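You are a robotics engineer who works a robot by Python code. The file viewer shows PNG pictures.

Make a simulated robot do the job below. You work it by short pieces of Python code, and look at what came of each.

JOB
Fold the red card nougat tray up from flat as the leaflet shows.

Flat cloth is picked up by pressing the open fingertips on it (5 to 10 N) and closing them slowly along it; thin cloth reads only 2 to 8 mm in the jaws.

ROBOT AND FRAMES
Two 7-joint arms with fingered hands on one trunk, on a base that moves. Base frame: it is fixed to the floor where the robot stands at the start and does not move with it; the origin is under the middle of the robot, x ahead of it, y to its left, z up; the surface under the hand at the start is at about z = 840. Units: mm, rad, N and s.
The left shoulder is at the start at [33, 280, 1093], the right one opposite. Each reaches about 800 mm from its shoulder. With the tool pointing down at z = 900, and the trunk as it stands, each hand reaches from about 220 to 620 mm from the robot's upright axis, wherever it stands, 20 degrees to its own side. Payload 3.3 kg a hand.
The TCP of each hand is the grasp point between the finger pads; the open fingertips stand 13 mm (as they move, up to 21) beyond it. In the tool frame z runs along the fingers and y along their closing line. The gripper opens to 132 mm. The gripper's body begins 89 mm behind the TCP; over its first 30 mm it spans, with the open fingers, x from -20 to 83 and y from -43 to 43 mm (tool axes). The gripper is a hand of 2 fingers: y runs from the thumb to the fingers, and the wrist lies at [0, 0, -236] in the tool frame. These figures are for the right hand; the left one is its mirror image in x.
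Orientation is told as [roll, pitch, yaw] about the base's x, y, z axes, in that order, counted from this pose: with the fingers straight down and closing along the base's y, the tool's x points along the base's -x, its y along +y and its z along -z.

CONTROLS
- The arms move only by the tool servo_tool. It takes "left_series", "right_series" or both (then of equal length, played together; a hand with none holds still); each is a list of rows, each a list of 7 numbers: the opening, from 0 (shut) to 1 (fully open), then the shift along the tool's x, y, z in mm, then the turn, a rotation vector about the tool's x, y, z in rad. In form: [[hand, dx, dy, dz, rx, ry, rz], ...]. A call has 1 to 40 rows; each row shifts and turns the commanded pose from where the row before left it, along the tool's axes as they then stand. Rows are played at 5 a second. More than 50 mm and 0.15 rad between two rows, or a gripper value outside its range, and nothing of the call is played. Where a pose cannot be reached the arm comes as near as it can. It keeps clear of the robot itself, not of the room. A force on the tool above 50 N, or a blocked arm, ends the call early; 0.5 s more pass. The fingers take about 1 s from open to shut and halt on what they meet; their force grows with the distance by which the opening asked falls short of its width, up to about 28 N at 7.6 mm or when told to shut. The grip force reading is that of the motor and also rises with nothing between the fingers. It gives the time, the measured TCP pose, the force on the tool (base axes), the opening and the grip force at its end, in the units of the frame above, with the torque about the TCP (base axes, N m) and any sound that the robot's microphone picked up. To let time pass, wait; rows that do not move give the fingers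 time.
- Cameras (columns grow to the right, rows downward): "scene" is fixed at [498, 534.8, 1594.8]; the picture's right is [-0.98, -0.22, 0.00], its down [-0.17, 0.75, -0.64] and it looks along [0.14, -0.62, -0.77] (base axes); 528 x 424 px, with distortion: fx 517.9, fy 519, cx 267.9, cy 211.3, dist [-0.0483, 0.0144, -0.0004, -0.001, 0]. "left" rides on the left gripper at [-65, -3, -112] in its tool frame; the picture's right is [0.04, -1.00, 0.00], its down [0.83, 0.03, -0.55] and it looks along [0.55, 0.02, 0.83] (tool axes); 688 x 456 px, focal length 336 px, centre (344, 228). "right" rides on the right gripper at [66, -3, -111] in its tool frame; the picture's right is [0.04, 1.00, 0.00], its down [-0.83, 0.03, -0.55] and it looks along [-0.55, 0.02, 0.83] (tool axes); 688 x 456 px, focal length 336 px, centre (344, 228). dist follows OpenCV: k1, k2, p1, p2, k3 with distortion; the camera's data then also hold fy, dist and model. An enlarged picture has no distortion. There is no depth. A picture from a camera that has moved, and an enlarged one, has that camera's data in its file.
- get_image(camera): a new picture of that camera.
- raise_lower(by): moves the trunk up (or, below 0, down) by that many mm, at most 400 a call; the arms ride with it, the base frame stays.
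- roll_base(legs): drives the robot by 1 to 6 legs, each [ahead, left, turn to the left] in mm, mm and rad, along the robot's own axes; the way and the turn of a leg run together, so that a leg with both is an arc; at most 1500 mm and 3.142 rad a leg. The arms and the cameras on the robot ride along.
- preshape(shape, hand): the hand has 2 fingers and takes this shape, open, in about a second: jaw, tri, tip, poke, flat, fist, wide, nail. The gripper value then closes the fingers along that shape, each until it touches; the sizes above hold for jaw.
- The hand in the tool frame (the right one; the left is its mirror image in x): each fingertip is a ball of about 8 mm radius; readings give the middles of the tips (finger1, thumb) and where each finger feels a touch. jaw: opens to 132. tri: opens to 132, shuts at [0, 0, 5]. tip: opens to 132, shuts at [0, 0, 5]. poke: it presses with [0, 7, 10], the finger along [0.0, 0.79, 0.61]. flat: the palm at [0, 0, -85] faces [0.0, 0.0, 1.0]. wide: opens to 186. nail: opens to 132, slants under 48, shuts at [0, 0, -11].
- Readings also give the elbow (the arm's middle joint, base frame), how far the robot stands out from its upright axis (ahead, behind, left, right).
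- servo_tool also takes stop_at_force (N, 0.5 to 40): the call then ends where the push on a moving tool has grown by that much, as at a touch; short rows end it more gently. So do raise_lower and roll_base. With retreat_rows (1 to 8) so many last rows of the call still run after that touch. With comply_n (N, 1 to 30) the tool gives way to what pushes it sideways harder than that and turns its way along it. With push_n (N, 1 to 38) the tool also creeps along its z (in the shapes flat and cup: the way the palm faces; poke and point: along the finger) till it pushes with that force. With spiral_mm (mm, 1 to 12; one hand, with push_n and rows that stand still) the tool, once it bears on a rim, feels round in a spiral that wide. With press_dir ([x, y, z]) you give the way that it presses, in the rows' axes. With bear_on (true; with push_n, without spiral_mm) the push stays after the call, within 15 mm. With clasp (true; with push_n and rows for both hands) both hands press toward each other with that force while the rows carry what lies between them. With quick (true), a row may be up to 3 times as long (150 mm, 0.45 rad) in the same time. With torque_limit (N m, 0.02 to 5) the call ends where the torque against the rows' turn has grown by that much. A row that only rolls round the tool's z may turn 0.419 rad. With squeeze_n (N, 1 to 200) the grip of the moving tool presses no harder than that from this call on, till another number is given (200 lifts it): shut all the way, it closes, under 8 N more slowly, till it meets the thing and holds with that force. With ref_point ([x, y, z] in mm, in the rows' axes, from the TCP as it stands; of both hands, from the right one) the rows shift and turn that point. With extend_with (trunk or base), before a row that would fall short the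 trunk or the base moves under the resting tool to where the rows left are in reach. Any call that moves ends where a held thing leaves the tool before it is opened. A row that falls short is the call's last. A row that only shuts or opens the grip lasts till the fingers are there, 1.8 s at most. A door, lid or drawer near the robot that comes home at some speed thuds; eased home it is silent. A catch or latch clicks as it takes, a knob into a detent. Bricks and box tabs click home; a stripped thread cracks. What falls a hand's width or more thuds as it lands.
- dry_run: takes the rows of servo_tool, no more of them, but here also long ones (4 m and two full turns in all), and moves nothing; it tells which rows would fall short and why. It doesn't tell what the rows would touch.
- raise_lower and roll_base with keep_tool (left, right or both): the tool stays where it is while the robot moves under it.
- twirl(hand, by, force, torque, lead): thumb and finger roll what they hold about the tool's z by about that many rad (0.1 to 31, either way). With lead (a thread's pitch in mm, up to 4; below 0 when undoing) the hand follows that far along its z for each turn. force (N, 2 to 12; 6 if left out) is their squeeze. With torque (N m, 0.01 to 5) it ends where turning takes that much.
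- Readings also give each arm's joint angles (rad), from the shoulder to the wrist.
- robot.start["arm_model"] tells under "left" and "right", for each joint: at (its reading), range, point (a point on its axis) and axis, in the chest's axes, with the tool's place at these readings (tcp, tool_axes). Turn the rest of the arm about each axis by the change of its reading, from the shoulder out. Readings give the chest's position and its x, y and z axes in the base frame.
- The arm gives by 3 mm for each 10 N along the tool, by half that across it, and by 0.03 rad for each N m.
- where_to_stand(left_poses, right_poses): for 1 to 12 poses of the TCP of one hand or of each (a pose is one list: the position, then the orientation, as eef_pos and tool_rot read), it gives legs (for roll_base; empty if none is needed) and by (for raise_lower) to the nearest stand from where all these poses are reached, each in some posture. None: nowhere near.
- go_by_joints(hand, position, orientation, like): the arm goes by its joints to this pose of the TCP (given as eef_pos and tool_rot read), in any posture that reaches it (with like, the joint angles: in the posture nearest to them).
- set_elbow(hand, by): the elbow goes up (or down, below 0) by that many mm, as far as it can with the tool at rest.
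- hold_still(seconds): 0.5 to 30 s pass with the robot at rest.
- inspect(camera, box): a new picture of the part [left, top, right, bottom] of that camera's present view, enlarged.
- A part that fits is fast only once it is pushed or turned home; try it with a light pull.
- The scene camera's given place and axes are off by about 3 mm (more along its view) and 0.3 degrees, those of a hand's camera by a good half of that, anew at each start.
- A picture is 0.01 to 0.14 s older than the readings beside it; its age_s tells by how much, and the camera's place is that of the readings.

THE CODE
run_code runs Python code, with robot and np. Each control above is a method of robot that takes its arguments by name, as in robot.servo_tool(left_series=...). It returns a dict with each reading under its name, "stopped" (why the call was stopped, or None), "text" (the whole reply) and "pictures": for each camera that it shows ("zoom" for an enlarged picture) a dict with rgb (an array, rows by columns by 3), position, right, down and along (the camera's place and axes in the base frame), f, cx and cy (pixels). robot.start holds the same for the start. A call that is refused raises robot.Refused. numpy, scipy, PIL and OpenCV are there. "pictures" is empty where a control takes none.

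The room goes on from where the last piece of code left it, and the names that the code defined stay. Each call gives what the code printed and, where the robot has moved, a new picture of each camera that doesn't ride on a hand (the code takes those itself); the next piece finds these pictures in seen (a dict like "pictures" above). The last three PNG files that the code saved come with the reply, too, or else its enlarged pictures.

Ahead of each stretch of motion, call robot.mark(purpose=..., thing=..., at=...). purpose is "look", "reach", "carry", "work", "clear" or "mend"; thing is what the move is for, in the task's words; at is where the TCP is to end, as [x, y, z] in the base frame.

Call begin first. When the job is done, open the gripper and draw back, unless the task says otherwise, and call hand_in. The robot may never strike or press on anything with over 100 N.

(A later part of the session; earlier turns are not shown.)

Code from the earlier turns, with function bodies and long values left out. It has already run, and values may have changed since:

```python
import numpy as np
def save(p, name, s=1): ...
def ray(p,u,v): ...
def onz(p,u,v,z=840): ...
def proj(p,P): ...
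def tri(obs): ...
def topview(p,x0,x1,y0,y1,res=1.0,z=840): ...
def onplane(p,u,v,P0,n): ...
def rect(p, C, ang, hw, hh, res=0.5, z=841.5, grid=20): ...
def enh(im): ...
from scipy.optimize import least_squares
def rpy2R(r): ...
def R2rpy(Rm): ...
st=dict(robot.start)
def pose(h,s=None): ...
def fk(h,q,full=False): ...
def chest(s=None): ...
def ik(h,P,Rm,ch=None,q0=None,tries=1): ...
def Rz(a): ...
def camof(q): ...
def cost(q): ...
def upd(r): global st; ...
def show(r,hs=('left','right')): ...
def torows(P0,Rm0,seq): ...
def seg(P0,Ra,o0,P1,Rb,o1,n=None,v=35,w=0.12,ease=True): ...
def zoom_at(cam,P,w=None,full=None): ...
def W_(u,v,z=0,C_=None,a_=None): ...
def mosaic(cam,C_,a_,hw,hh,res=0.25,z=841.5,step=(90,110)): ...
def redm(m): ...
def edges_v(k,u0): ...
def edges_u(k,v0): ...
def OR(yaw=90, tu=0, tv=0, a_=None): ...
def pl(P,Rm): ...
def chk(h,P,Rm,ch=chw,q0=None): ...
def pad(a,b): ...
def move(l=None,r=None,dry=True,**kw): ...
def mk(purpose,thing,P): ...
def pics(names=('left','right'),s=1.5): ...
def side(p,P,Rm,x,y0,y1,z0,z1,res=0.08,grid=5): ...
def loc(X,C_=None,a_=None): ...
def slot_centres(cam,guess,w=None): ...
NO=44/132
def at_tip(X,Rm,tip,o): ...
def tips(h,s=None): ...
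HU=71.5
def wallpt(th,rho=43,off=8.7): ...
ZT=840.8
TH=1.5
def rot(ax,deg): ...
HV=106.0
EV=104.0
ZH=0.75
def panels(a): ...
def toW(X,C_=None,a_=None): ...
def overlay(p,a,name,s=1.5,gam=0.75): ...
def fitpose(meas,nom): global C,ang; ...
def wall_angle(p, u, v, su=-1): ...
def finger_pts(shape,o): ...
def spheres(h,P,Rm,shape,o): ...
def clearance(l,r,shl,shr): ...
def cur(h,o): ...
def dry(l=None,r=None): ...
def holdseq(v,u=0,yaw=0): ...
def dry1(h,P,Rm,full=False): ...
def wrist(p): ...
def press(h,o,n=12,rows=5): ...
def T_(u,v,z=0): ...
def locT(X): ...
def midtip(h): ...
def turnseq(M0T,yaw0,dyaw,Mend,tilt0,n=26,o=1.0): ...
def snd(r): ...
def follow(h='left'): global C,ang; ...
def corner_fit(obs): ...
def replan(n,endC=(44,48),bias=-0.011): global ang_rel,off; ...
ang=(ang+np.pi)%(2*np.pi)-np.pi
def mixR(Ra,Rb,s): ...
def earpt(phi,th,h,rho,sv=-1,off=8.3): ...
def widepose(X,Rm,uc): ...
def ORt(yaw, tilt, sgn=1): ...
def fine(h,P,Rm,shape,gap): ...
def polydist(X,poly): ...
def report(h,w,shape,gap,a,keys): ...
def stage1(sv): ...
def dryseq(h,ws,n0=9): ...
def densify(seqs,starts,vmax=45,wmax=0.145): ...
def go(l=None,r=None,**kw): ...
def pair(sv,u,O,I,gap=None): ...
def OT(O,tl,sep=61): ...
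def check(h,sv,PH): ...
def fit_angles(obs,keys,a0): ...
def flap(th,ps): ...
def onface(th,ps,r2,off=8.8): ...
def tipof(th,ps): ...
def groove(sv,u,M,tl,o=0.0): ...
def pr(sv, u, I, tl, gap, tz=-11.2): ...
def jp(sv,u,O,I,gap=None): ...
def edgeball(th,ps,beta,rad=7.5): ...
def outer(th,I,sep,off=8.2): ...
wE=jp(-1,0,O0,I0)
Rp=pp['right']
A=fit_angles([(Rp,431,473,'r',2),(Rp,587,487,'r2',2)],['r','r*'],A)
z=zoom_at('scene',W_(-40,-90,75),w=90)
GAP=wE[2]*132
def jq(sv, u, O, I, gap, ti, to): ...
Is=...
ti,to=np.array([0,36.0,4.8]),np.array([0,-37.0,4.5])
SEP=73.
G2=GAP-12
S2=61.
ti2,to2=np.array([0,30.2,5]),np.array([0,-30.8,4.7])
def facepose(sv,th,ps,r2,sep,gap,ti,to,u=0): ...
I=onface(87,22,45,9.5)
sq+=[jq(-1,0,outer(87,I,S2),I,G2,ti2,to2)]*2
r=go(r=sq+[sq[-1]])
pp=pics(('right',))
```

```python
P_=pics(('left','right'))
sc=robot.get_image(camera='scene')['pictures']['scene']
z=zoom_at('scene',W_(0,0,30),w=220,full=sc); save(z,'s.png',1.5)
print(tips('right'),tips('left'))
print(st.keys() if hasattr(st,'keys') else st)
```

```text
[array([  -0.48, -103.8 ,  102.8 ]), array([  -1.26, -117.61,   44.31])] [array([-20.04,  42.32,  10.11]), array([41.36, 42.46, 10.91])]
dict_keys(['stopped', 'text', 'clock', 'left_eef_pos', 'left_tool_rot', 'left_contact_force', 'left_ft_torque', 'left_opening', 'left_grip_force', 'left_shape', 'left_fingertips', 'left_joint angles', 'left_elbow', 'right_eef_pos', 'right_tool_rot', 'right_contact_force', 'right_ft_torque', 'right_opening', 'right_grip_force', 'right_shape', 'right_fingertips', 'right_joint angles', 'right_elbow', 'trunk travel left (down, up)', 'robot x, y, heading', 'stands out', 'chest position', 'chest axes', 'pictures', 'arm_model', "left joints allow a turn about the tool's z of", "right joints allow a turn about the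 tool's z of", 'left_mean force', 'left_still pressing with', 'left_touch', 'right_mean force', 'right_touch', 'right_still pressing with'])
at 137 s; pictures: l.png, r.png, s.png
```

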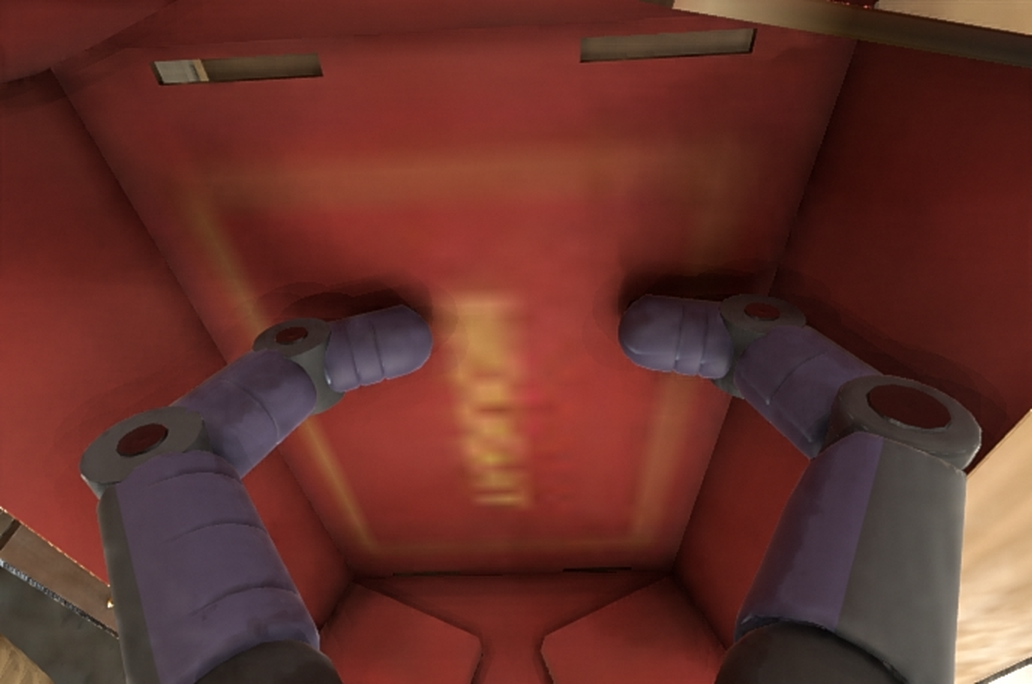

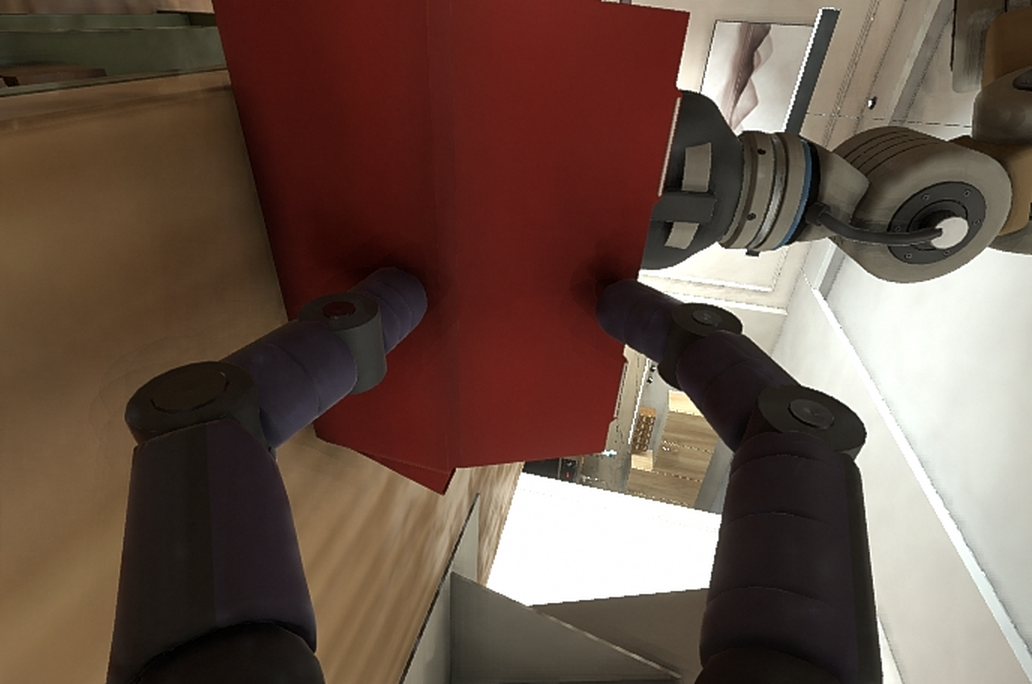

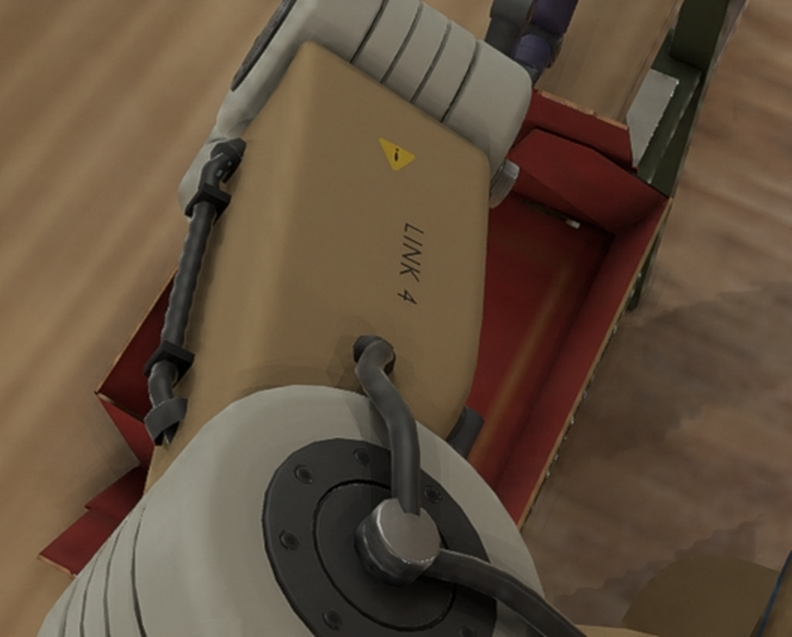

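```python
seq=[]
for ps,r2 in ((32,46),(40,45),(48,44),(56,43),(63,42),(70,41)):
    I=onface(87,ps,r2,8.2); O=outer(87,I,S2)
    w=facepose(-1,87,ps,r2,S2,G2,ti2,to2)
    seq.append(w); print(ps,I.round(1),O.round(1),loc(w[0]).round(1))
print(dry(r=seq))
print(clearance(cur('left',NO),seq,'nail','jaw'))
```

```text
32 [ 92.7 101.5] [116.5  45.3] [   0.  -109.    75.6]
40 [87.1 98.1] [116.5  44.7] [  -0.  -105.9   74. ]
48 [82. 94.] [116.5  43.7] [  -0.  -103.1   71.8]
56 [77.7 89.4] [116.4  42.3] [   0.  -100.6   69.2]
63 [74.6 85. ] [116.3  40.5] [  0.  -98.8  66.3]
70 [72.1 80.3] [116.2  38.2] [ -0.  -97.3  62.9]
every row is in reach
[92. 87. 82. 79. 77. 76.]
at 137 s; pictures: scene
```

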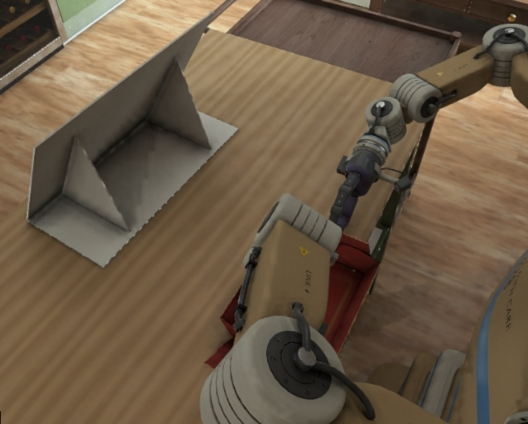

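```python
mk('work','right inner wall of the tray',seq[-1][0])
r=go(r=seq)
print(tips('right'),st['right_touch'] if 'right_touch' in r else None)
P_=pics(('left','right'))
```

```text
t 138.5 stopped: None
left [554.2 149.5 840.4] [-0.    0.14  1.29] F [ 0.4 -0.2  9.4] open 42.8 g 0.0
right [508.9  20.8 902.7] [ 0.78  0.   -0.28] F [ 0.  -0.4  1.6] open 44.9 g 0.1
[array([  1.02, -69.23,  80.35]), array([   0.74, -113.36,   37.23])] [[0.9, 32.0, 15.3], None]
at 138 s; pictures: scene, l.png, r.png
```

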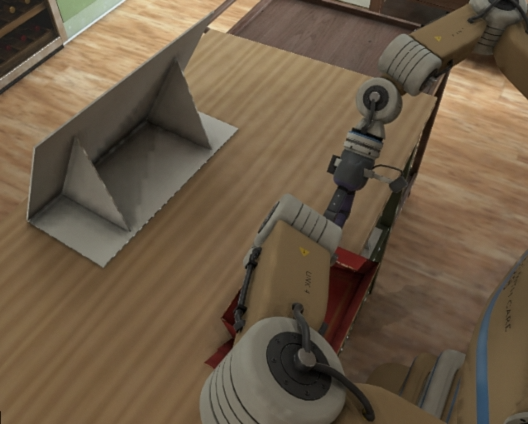

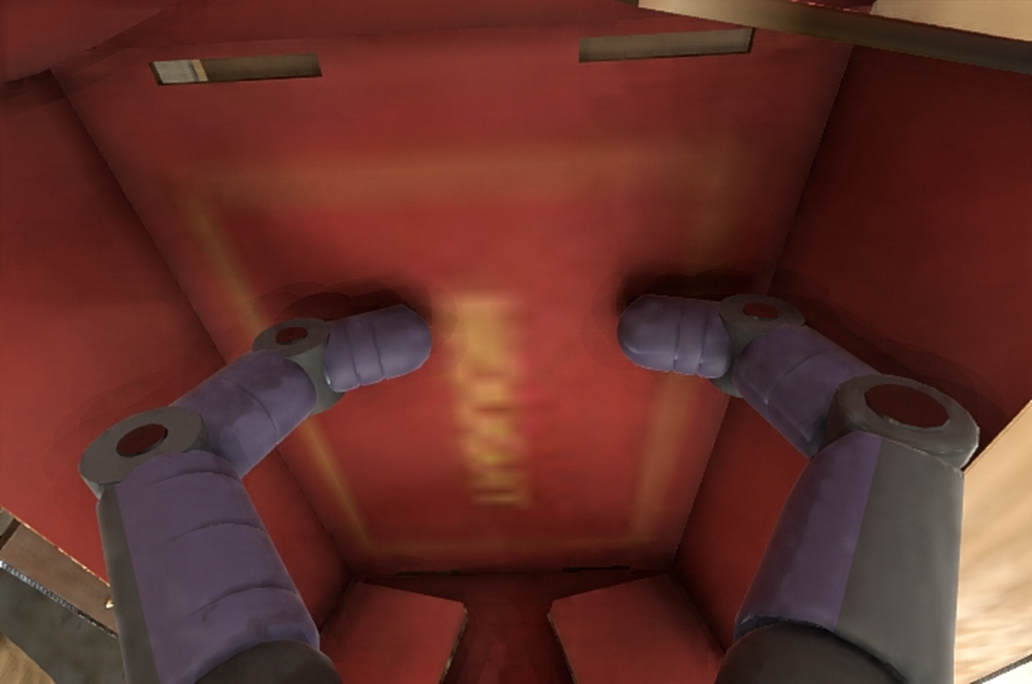

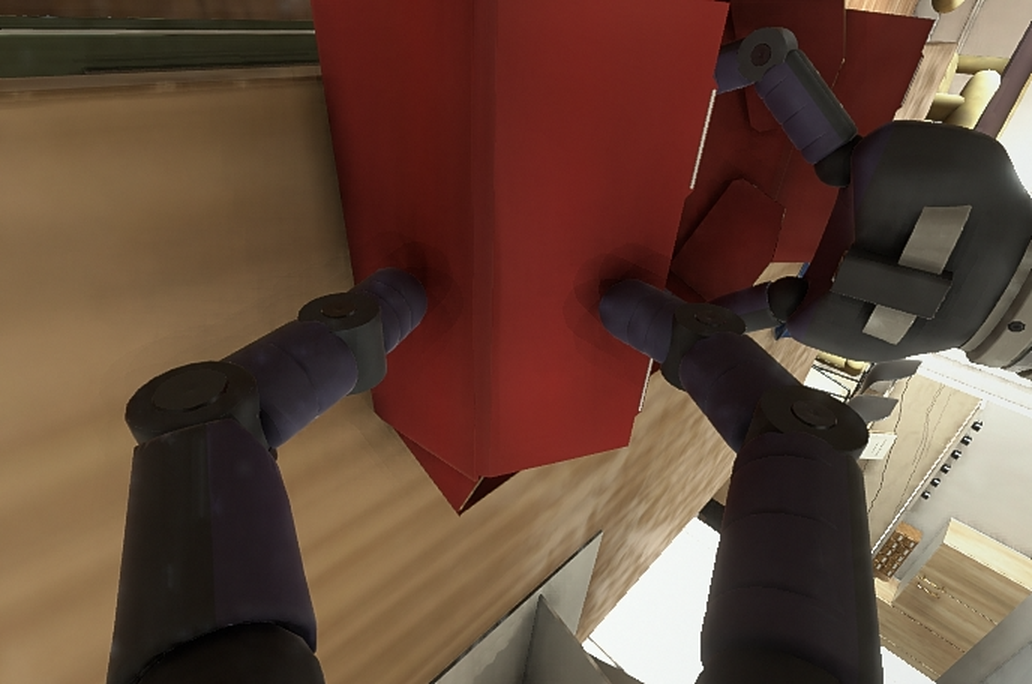

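```python
pr_=P_['right']
A1=fit_angles([(pr_,475,476,'r',2),(pr_,628,445,'r2',2),(pr_,375,410,'r',1),(pr_,460,514,'f',1)],['r','r*','f'],dict(A,r1=33,r2=33))
A1['n']=A1['f']
pl=P_['left']
for k in('nr','fr'): print(k,proj(pl,toW(panels(A1)[k]))*1.5)
overlay(pr_,A1,'r.png'); overlay(pl,A1,'l.png')
```

```text
{'r': np.float64(98.2), 'r*': np.float64(54.7), 'f': np.float64(72.1)} [ 6.  7.  0. -0.  5.  7.  4.  2.]
nr [[349.82 578.92]
 [282.16 703.47]
 [381.47 733.57]
 [458.76 715.34]
 [485.65 632.32]
 [479.82 619.53]]
fr [[673.54 569.27]
 [744.04 692.34]
 [641.04 727.7 ]
 [562.17 712.92]
 [534.92 630.98]
 [540.79 617.84]]
at 138 s; pictures: r.png, l.png
```

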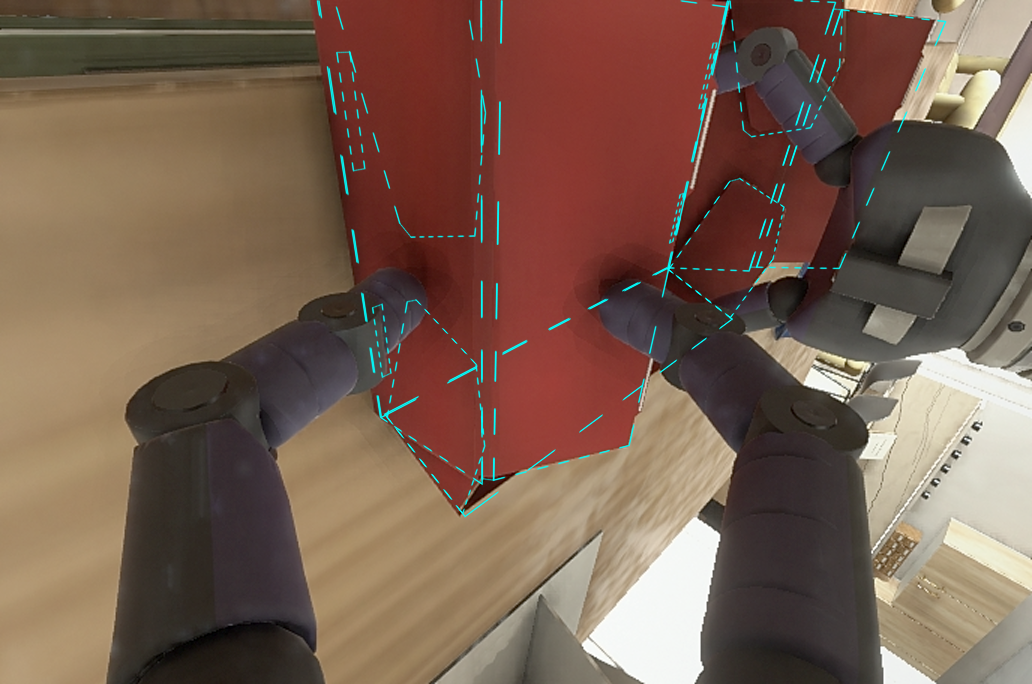

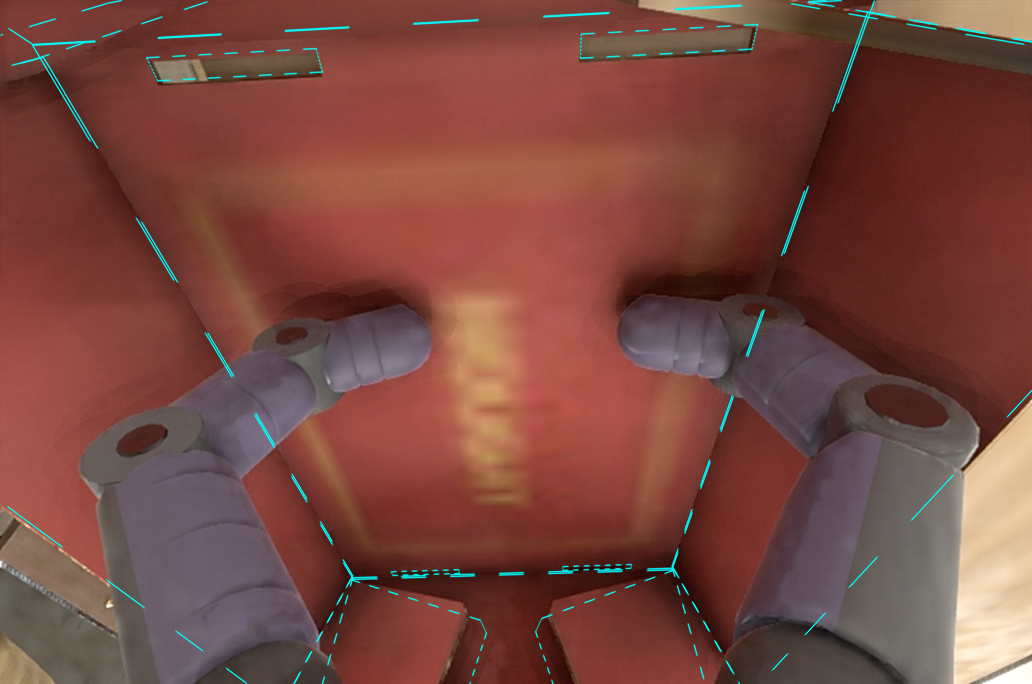

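```python
seq=[]
for th,ps,r2 in ((93,63,35.5),(89,71,35),(86,78,34.5),(86,84,34)):
    I=onface(th,ps,r2,8.2); O=outer(min(th,87),I,S2)
    w=jq(-1,0,O,I,G2,ti2,to2)
    seq.append(w); print(ps,I.round(1),O.round(1),loc(w[0]).round(1))
mk('work','right inner wall of the tray',seq[-1][0])
r=go(r=seq)
print(tips('right'),r.get('right_touch'))
P_=pics(('left','right'))
```

```text
63 [71.9 78.6] [116.1  36.6] [  0.  -97.1  61.3]
71 [74.6 76.4] [115.8  31.5] [  0.  -98.6  57.4]
78 [76.5 74. ] [116.1  27.6] [ -0.  -99.8  54.2]
84 [75.2 70.5] [115.9  25.1] [ -0.  -99.   51.2]
t 139.8 stopped: None
left [553.9 149.6 840.3] [-0.    0.14  1.29] F [-0.1 -1.1  8.5] open 42.6 g 0.2
right [505.4  17.  893.4] [ 0.84 -0.   -0.27] F [-0.3 -0.7  1.4] open 45.1 g 0.1
[array([ -1.39, -73.55,  72.51]), array([  -1.36, -116.38,   26.83])] [[0.0, 32.2, 15.0], None]
at 140 s; pictures: scene, l.png, r.png
```

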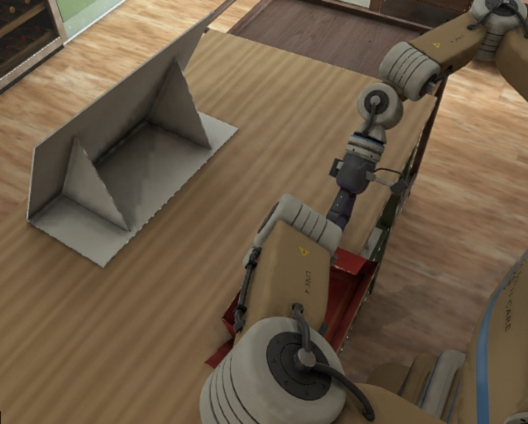

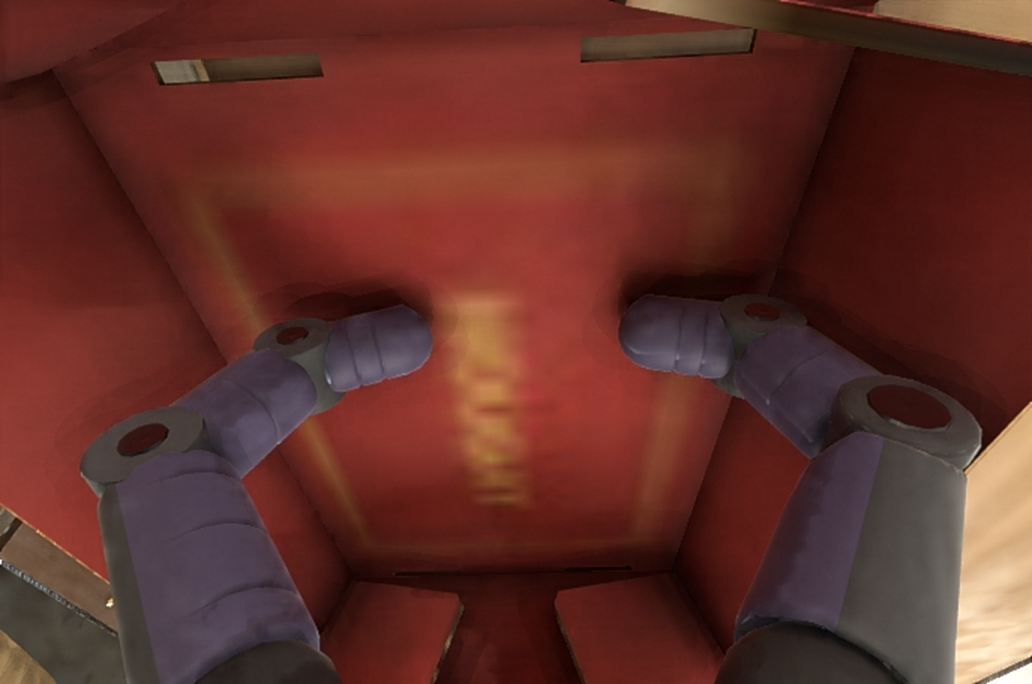

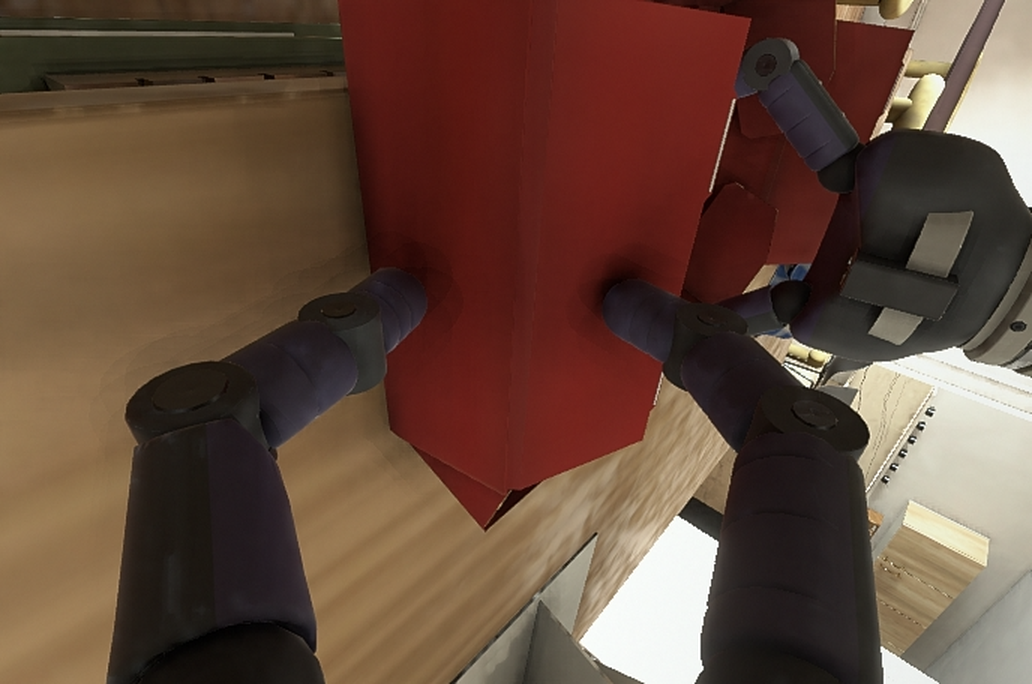

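```python
pr_=P_['right']; pl=P_['left']
def fit2(obs,keys,a0,shift=True,w0=0.7):
    def mkA(x):
        a=dict(a0)
        for k,v in zip(keys,x):
            if k.endswith('*'): a[k[0]+'1']=a[k[0]+'2']=v/2
            else: a[k]=v
        return a
    def f(x):
        pn=panels(mkA(x)); out=[]
        for p,u,v,nm,i in obs:
            X=pn[nm][i]+(x[-3:] if p is not pl else 0)
            out+=list(proj(p,toW(X))[0]*1.5-[u,v])
        return np.array(out+list(w0*x[-3:]))
    x0=[a0.get(k,0) if not k.endswith('*') else 2*a0[k[0]+'1'] for k in keys]+[0,0,0]
    s=least_squares(f,x0); print(dict(zip(keys,np.round(s.x,1).tolist())),'shift',s.x[-3:].round(1),np.round(s.fun)); return mkA(s.x)
A2=fit2([(pr_,505,494,'r',2),(pr_,643,440,'r2',2),(pr_,751,18,'r2',3),(pr_,389,429,'r',1),(pr_,485,531,'f',1),(pl,459,593,'nr',5),(pl,464,606,'nr',4),(pl,558,591,'fr',5),(pl,554,603,'fr',4)],['r','r*','f','n','nr','fr'],A1)
overlay(pr_,A2,'r.png'); overlay(pl,A2,'l.png')
z=zoom_at('left',W_(0,-95,20),w=230); save(z,'z.png',1.5)
```

```text
{'r': 99.7, 'r*': 56.3, 'f': 70.3, 'n': 71.1, 'nr': 114.9, 'fr': 116.3} shift [-1.  -0.1 -1.9] [ 1. -1. -0.  2. -1. -1.  2.  2. -1. -0.  0.  1. -0. -1.  0.  0. -0. -0.
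 -1. -0. -1.]
at 140 s; pictures: r.png, l.png, z.png
```

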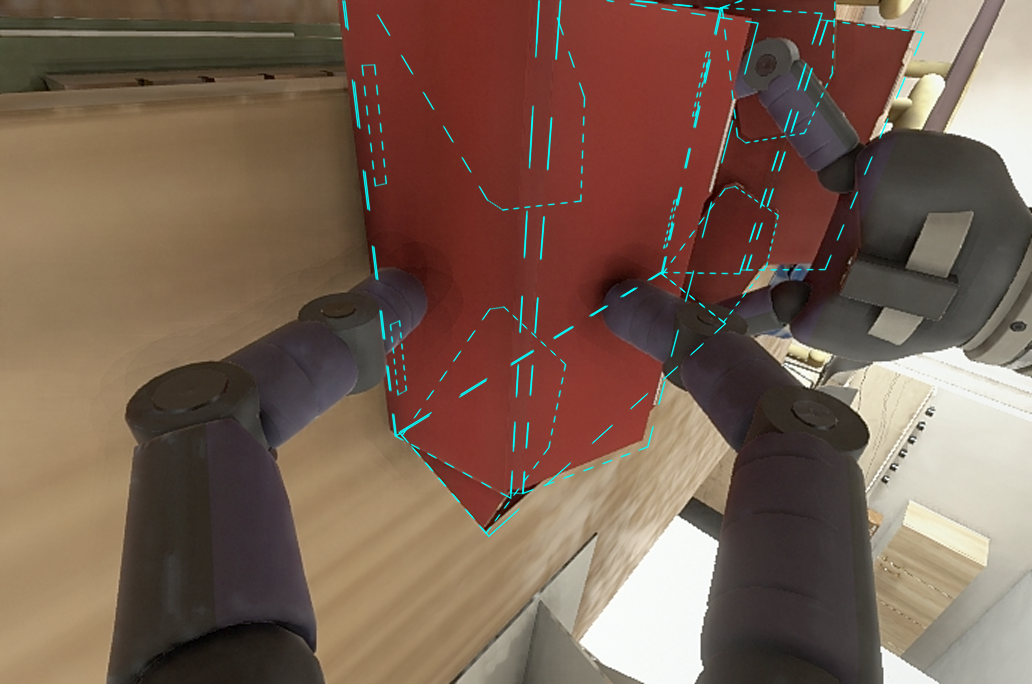

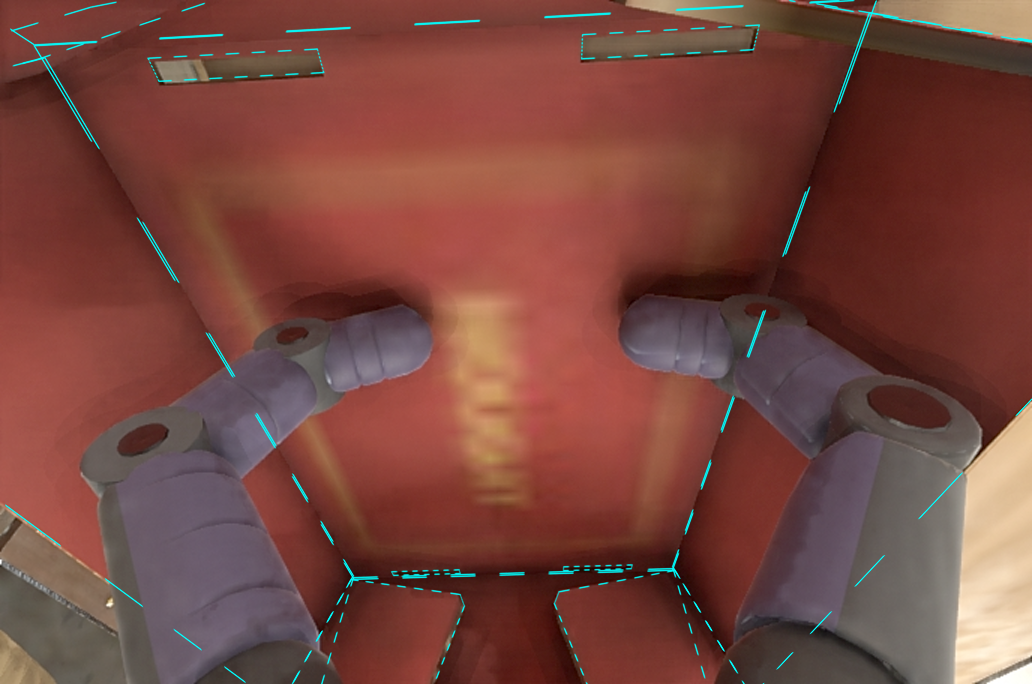

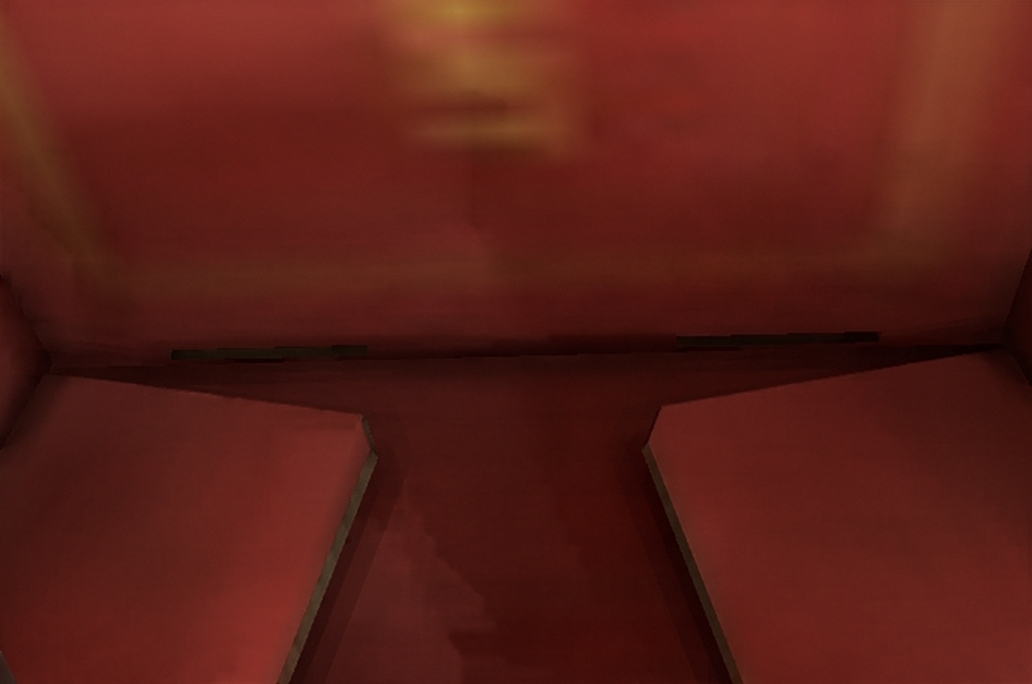

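```python
r=upd(robot.hold_still(seconds=0.6)); print(r['text'])
print(EV,HV,HU,ZH,TH)
```

```text
clock: 140.4
left_eef_pos: [554.2, 149.5, 840.5]
left_tool_rot: [-0.002, 0.141, 1.293]
left_contact_force: [0.9, 0.4, 9.3]
left_mean force: [0.26, -0.3, 9.63]
left_still pressing with: 10
left_ft_torque: [0.04, -0.05, -0.01]
left_opening: 42.6
left_grip_force: 0.0
left_shape: nail
left_fingertips: [[0.3, 30.1, -10.7], [-0.6, -29.9, -10.8]]
left_touch: [[-5.3, 26.8, -1.9], [-4.9, -25.1, -1.6]]
left_joint angles: [2.129, 0.239, -1.958, 1.766, -1.065, 0.405, -0.002]
left_elbow: [522.0, 392.5, 1192.4]
right_eef_pos: [505.6, 17.2, 893.7]
right_tool_rot: [0.84, -0.001, -0.265]
right_contact_force: [0.0, 0.9, 2.7]
right_mean force: [0.22, 0.36, 2.27]
right_ft_torque: [0.06, -0.01, 0.03]
right_opening: 44.7
right_grip_force: 0.0
right_shape: jaw
right_fingertips: [[0.1, 30.5, 4.8], [0.3, -30.3, 4.8]]
right_touch: [[-0.5, 30.7, 13.8], -]
right_joint angles: [1.869, 0.696, -1.751, 1.969, -0.627, 0.328, 1.459]
right_elbow: [287.9, -339.7, 1117.5]
trunk travel left (down, up): [-350.0, 411.0]
robot x, y, heading: [146.7, 163.3, -0.273]
stands out: [470.0, 293.0, 383.0, 510.0]
chest position: [165.4, 157.6, 1068.0]
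chest axes: [[0.9586, -0.2735, -0.0799], [0.2744, 0.9616, 0.0007], [0.0766, -0.0226, 0.9968]]
104.0 106.0 71.5 0.75 1.5
at 140 s; pictures: scene
```

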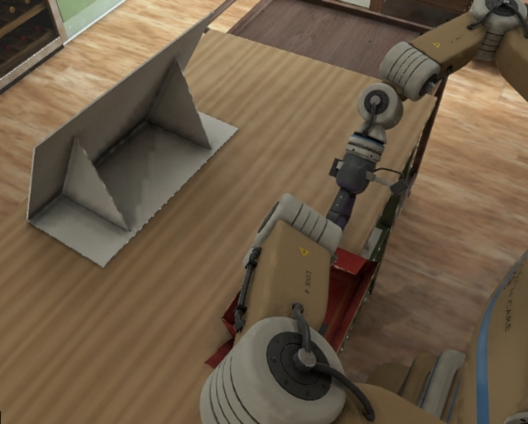

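```python
A=A2
Pl,Rl=pose('left'); print(loc(Pl))
RW=OR(90,0,8)
seq=[(Pl+[0,0,22],Rl,NO),(W_(2,42,55),RW,NO),(W_(0,42,76),RW,NO)]
mk('reach','long walls of the tray',W_(0,42,28))
r=go(l=seq)
r=upd(robot.preshape(shape='wide',hand='left')); show(r)
print(st['left_fingertips'],tips('left'),tips('right'))
P_=pics(('left','right'))
```

```text
[10.25 41.01 -0.3 ]
t 141.5 stopped: None
left [542.1 154.6 913.3] [-0.    0.14  1.3 ] F [ 0.5  0.8 -0.4] open 46.9 g 0.2
right [505.7  17.2 893.6] [ 0.84 -0.   -0.27] F [-0.8 -0.7  2.2] open 44.2 g 0.1
t 142.4 stopped: None
left [542.2 154.6 912.8] [0.   0.14 1.3 ] F [ 0.9 -1.1  0.5] open 182.5 g 0.0
right [505.7  17.2 893.6] [ 0.84 -0.   -0.27] F [-0.6  0.3  3.9] open 44.2 g 0.1
[[-0.4, 101.1, -11.6], [0.2, -100.4, -14.3]] [array([-103.78,   44.43,   83.43]), array([97.72, 44.81, 86.19])] [array([ -0.76, -75.95,  71.34]), array([  -1.1 , -116.13,   27.05])]
at 142 s; pictures: scene, l.png, r.png
```

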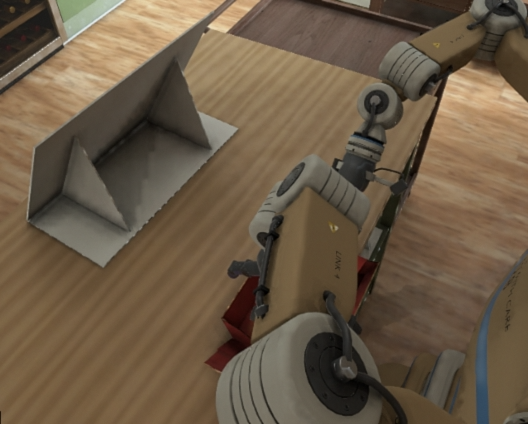

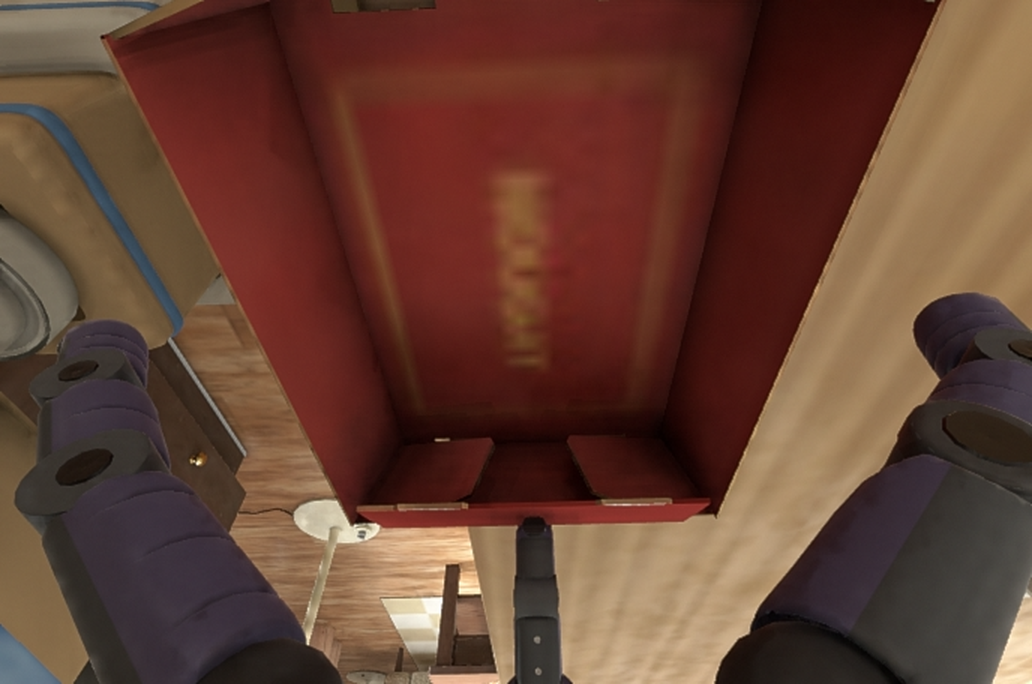

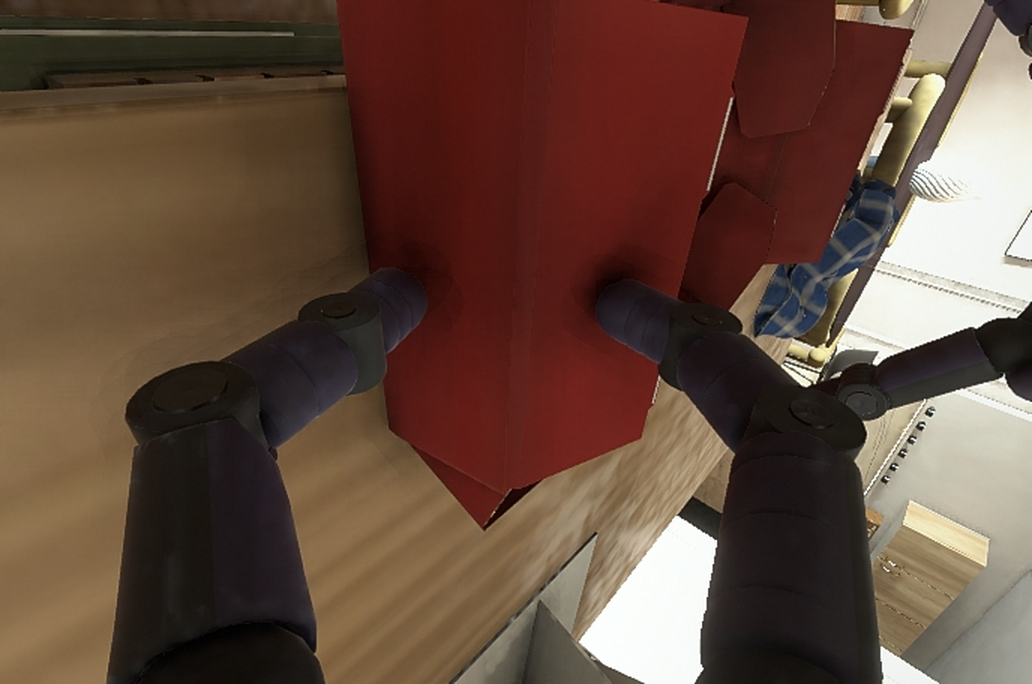

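```python
pl=P_['left']; overlay(pl,A,'l.png'); print(loc(pose('left')[0]))
```

```text
[-2.68 42.7  72.  ]
at 142 s; pictures: l.png
```

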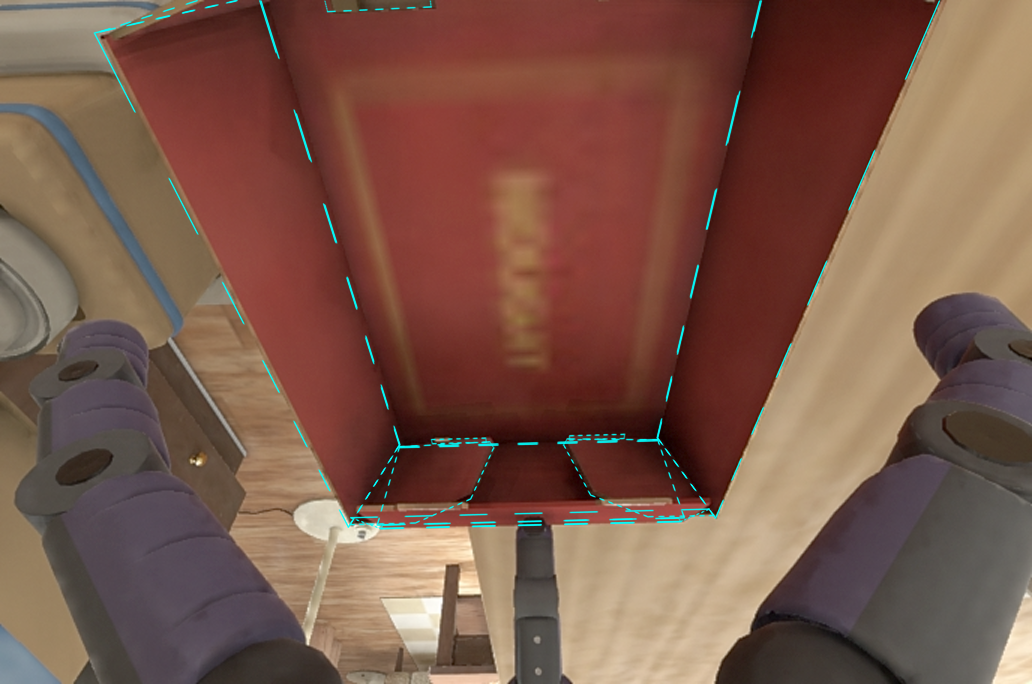

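```python
C=W_(1.2,0,0)[:2]
Pr,Rr=pose('right'); og=G2/132
dw=W_(0,-4,0.5)-W_(0,0,0)
L=[(W_(0,42,58),RW,1),(W_(0,42,42),RW,1),(W_(0,42,32),RW,180/186),(W_(0,42,31),RW,171/186),(W_(0,42,31),RW,163/186),(W_(0,42,31),RW,156/186),(W_(0,42,31),RW,149/186),(W_(0,42,31),RW,149/186)]
R=[(Pr+dw*s,Rr,og) for s in(0,0,0,0.3,0.6,1,1,1)]
mk('work','long walls of the tray',W_(0,42,31))
r=go(l=L,r=R,squeeze_n=8)
print(st['left_fingertips'],tips('left'),tips('right'),r.get('left_touch'),r.get('right_touch'),r.get('right_mean force'))
P_=pics(('left','right'))
```

```text
t 144.9 stopped: None
left [546.7 152.9 872.3] [0.   0.14 1.3 ] F [-1.5  1.3  6.4] open 164.2 g 7.9
right [505.4  13.3 894.4] [ 0.84 -0.   -0.27] F [-0.8  0.6  2.6] open 44.3 g 0.1
[[-0.1, 85.8, -3.8], [0.4, -89.0, -5.7]] [array([-84.89,  42.66,  35.25]), array([89.91, 42.94, 37.2 ])] [array([ -1.2 , -79.78,  72.14]), array([  -1.54, -119.97,   27.85])] [[-0.6, 78.2, -18.7], [1.0, -78.8, -18.9]] [[-2.7, 30.0, 13.5], None] [-0.65, -0.2, 1.34]
at 145 s; pictures: scene, l.png, r.png
```

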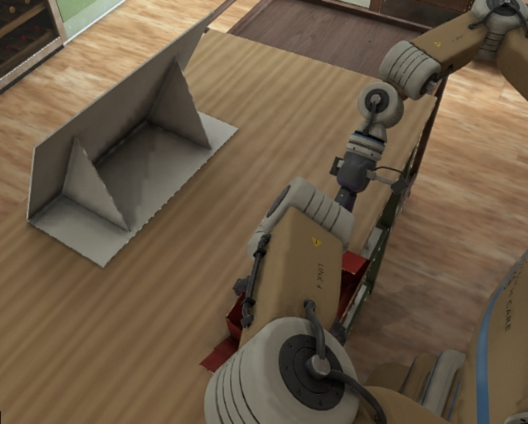

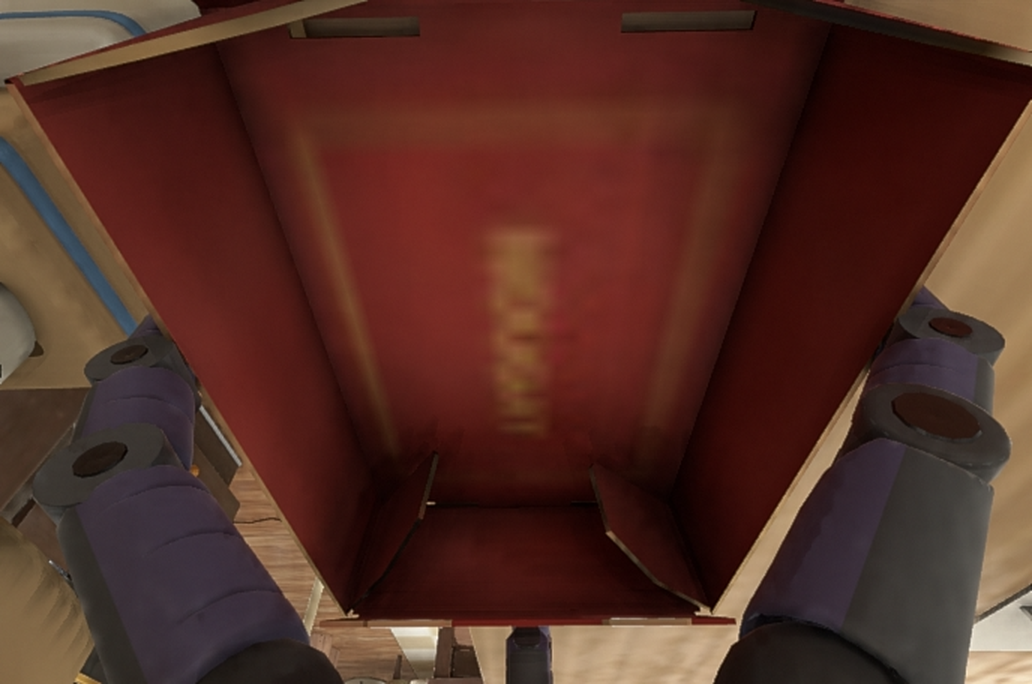

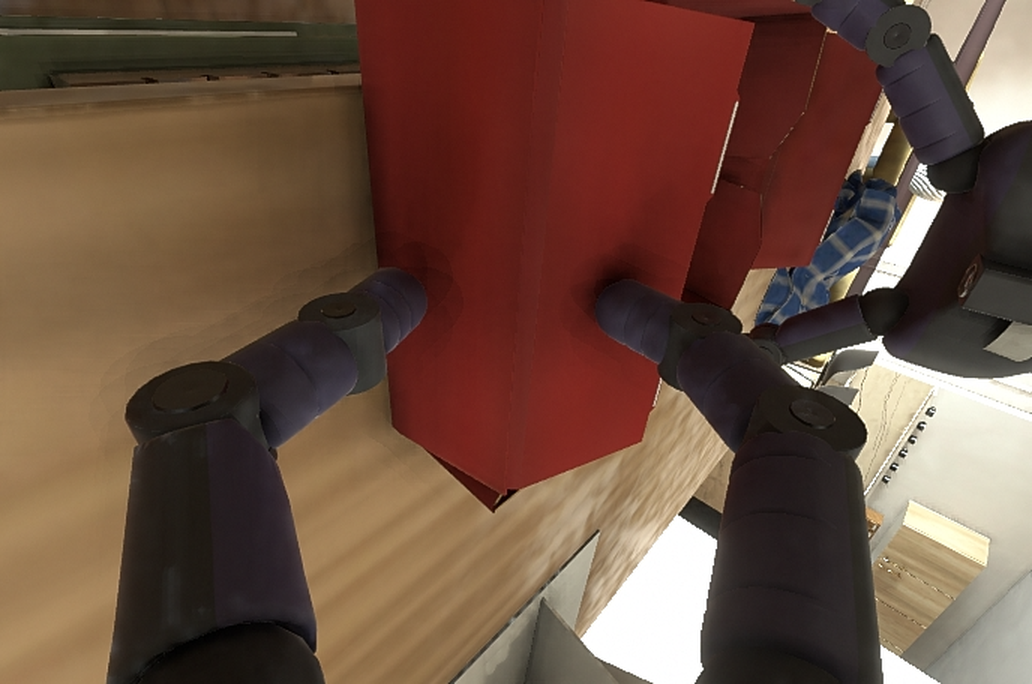

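```python
seq=[]
for th,ps,r2 in ((88,62,30),(86,50,36),(86,40,41),(86,32,44)):
    I=onface(th,ps,r2,8.2); O=outer(85,I,S2)
    w=jq(-1,0,O,I,G2,ti2,to2)
    seq.append(w); print(ps,I.round(1),O.round(1),loc(w[0]).round(1))
seq.append(seq[-1])
mk('mend','right end wall of the tray',seq[-1][0])
r=go(r=seq)
print(tips('right'),r.get('right_touch'),r.get('right_mean force'),r.get('left_mean force'))
P_=pics(('left','right'))
```

```text
62 [84. 79.] [116.6  27.4] [  -0.  -104.2   56. ]
50 [88. 88.] [117.2  34.4] [  -0.  -106.7   63.7]
40 [91.1 95.2] [117.7  40.3] [  -0.  -108.6   70.1]
32 [95.4 99.9] [117.9  43.2] [  -0.  -111.1   73.6]
t 147.2 stopped: None
left [546.4 151.9 874.6] [0.   0.14 1.3 ] F [0.  0.3 8.5] open 144.8 g 3.1
right [504.2   4.6 914.3] [ 1.19  0.   -0.28] F [-0.4 -1.  -0.7] open 44.5 g 0.1
[array([  0.27, -96.4 ,  99.05]), array([  -0.59, -118.68,   43.56])] None None None
at 147 s; pictures: scene, l.png, r.png
```

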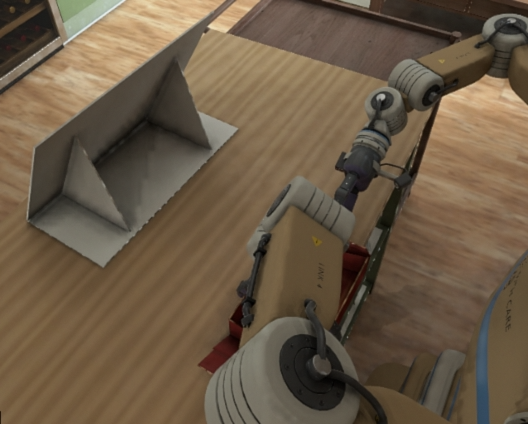

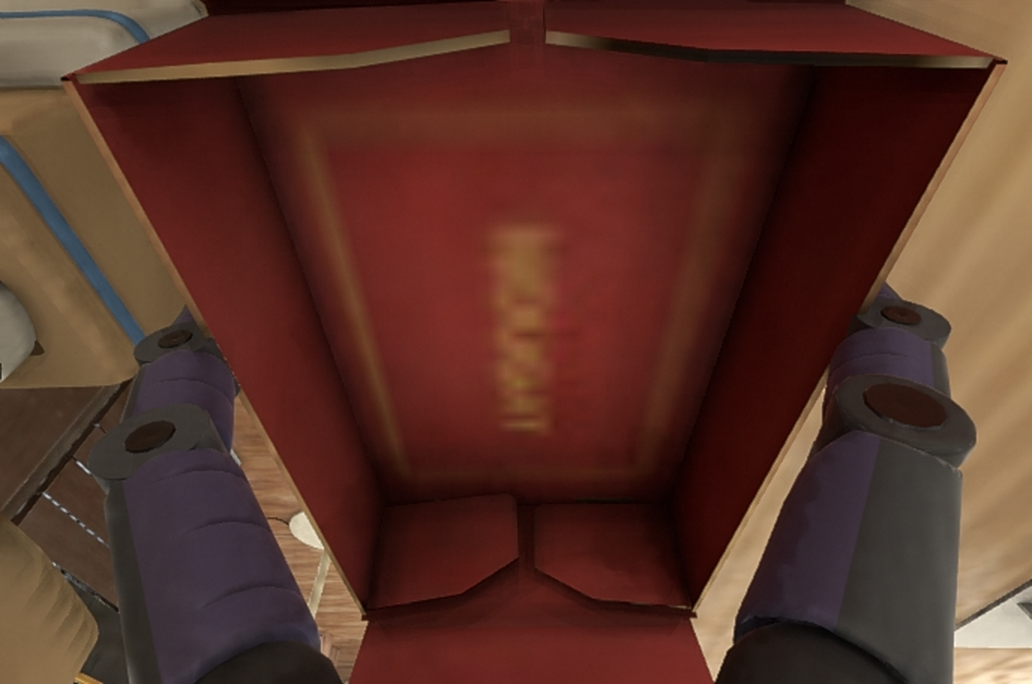

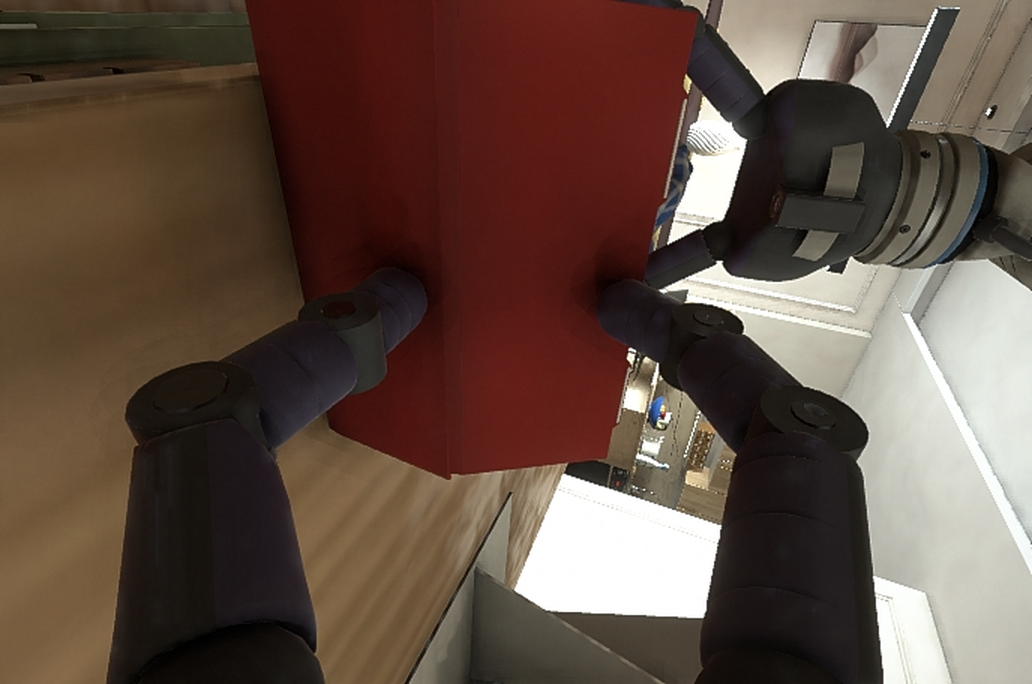

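```python
pl=P_['left']; pr_=P_['right']
A3=dict(A,n=90,f=90,nr=95,fr=92,nl=88,fl=88,r=87,r1=15,r2=15)
overlay(pl,A3,'l.png'); overlay(pr_,A3,'r.png')
print(tips('left'),st['left_fingertips'],r.get('left_touch'))
for (u,v) in((68,80),(1001,63),(365,615),(694,613)):
    print(loc(onz(pl,u/1.5,v/1.5,ZT+52.4)).round(1))
```

```text
[array([-79.21,  41.2 ,  32.57]), array([83.09, 41.54, 34.18])] [[-0.3, 80.1, 1.2], [-0.1, -82.2, -0.4]] [[0.3, 70.2, -18.2], [-1.6, -72.3, -17.4]]
[-62.8 104.   52.4]
[ 77.1 100.7  52.4]
[ -67.5 -104.    52.4]
[  72.4 -109.3   52.4]
at 147 s; pictures: l.png, r.png
```

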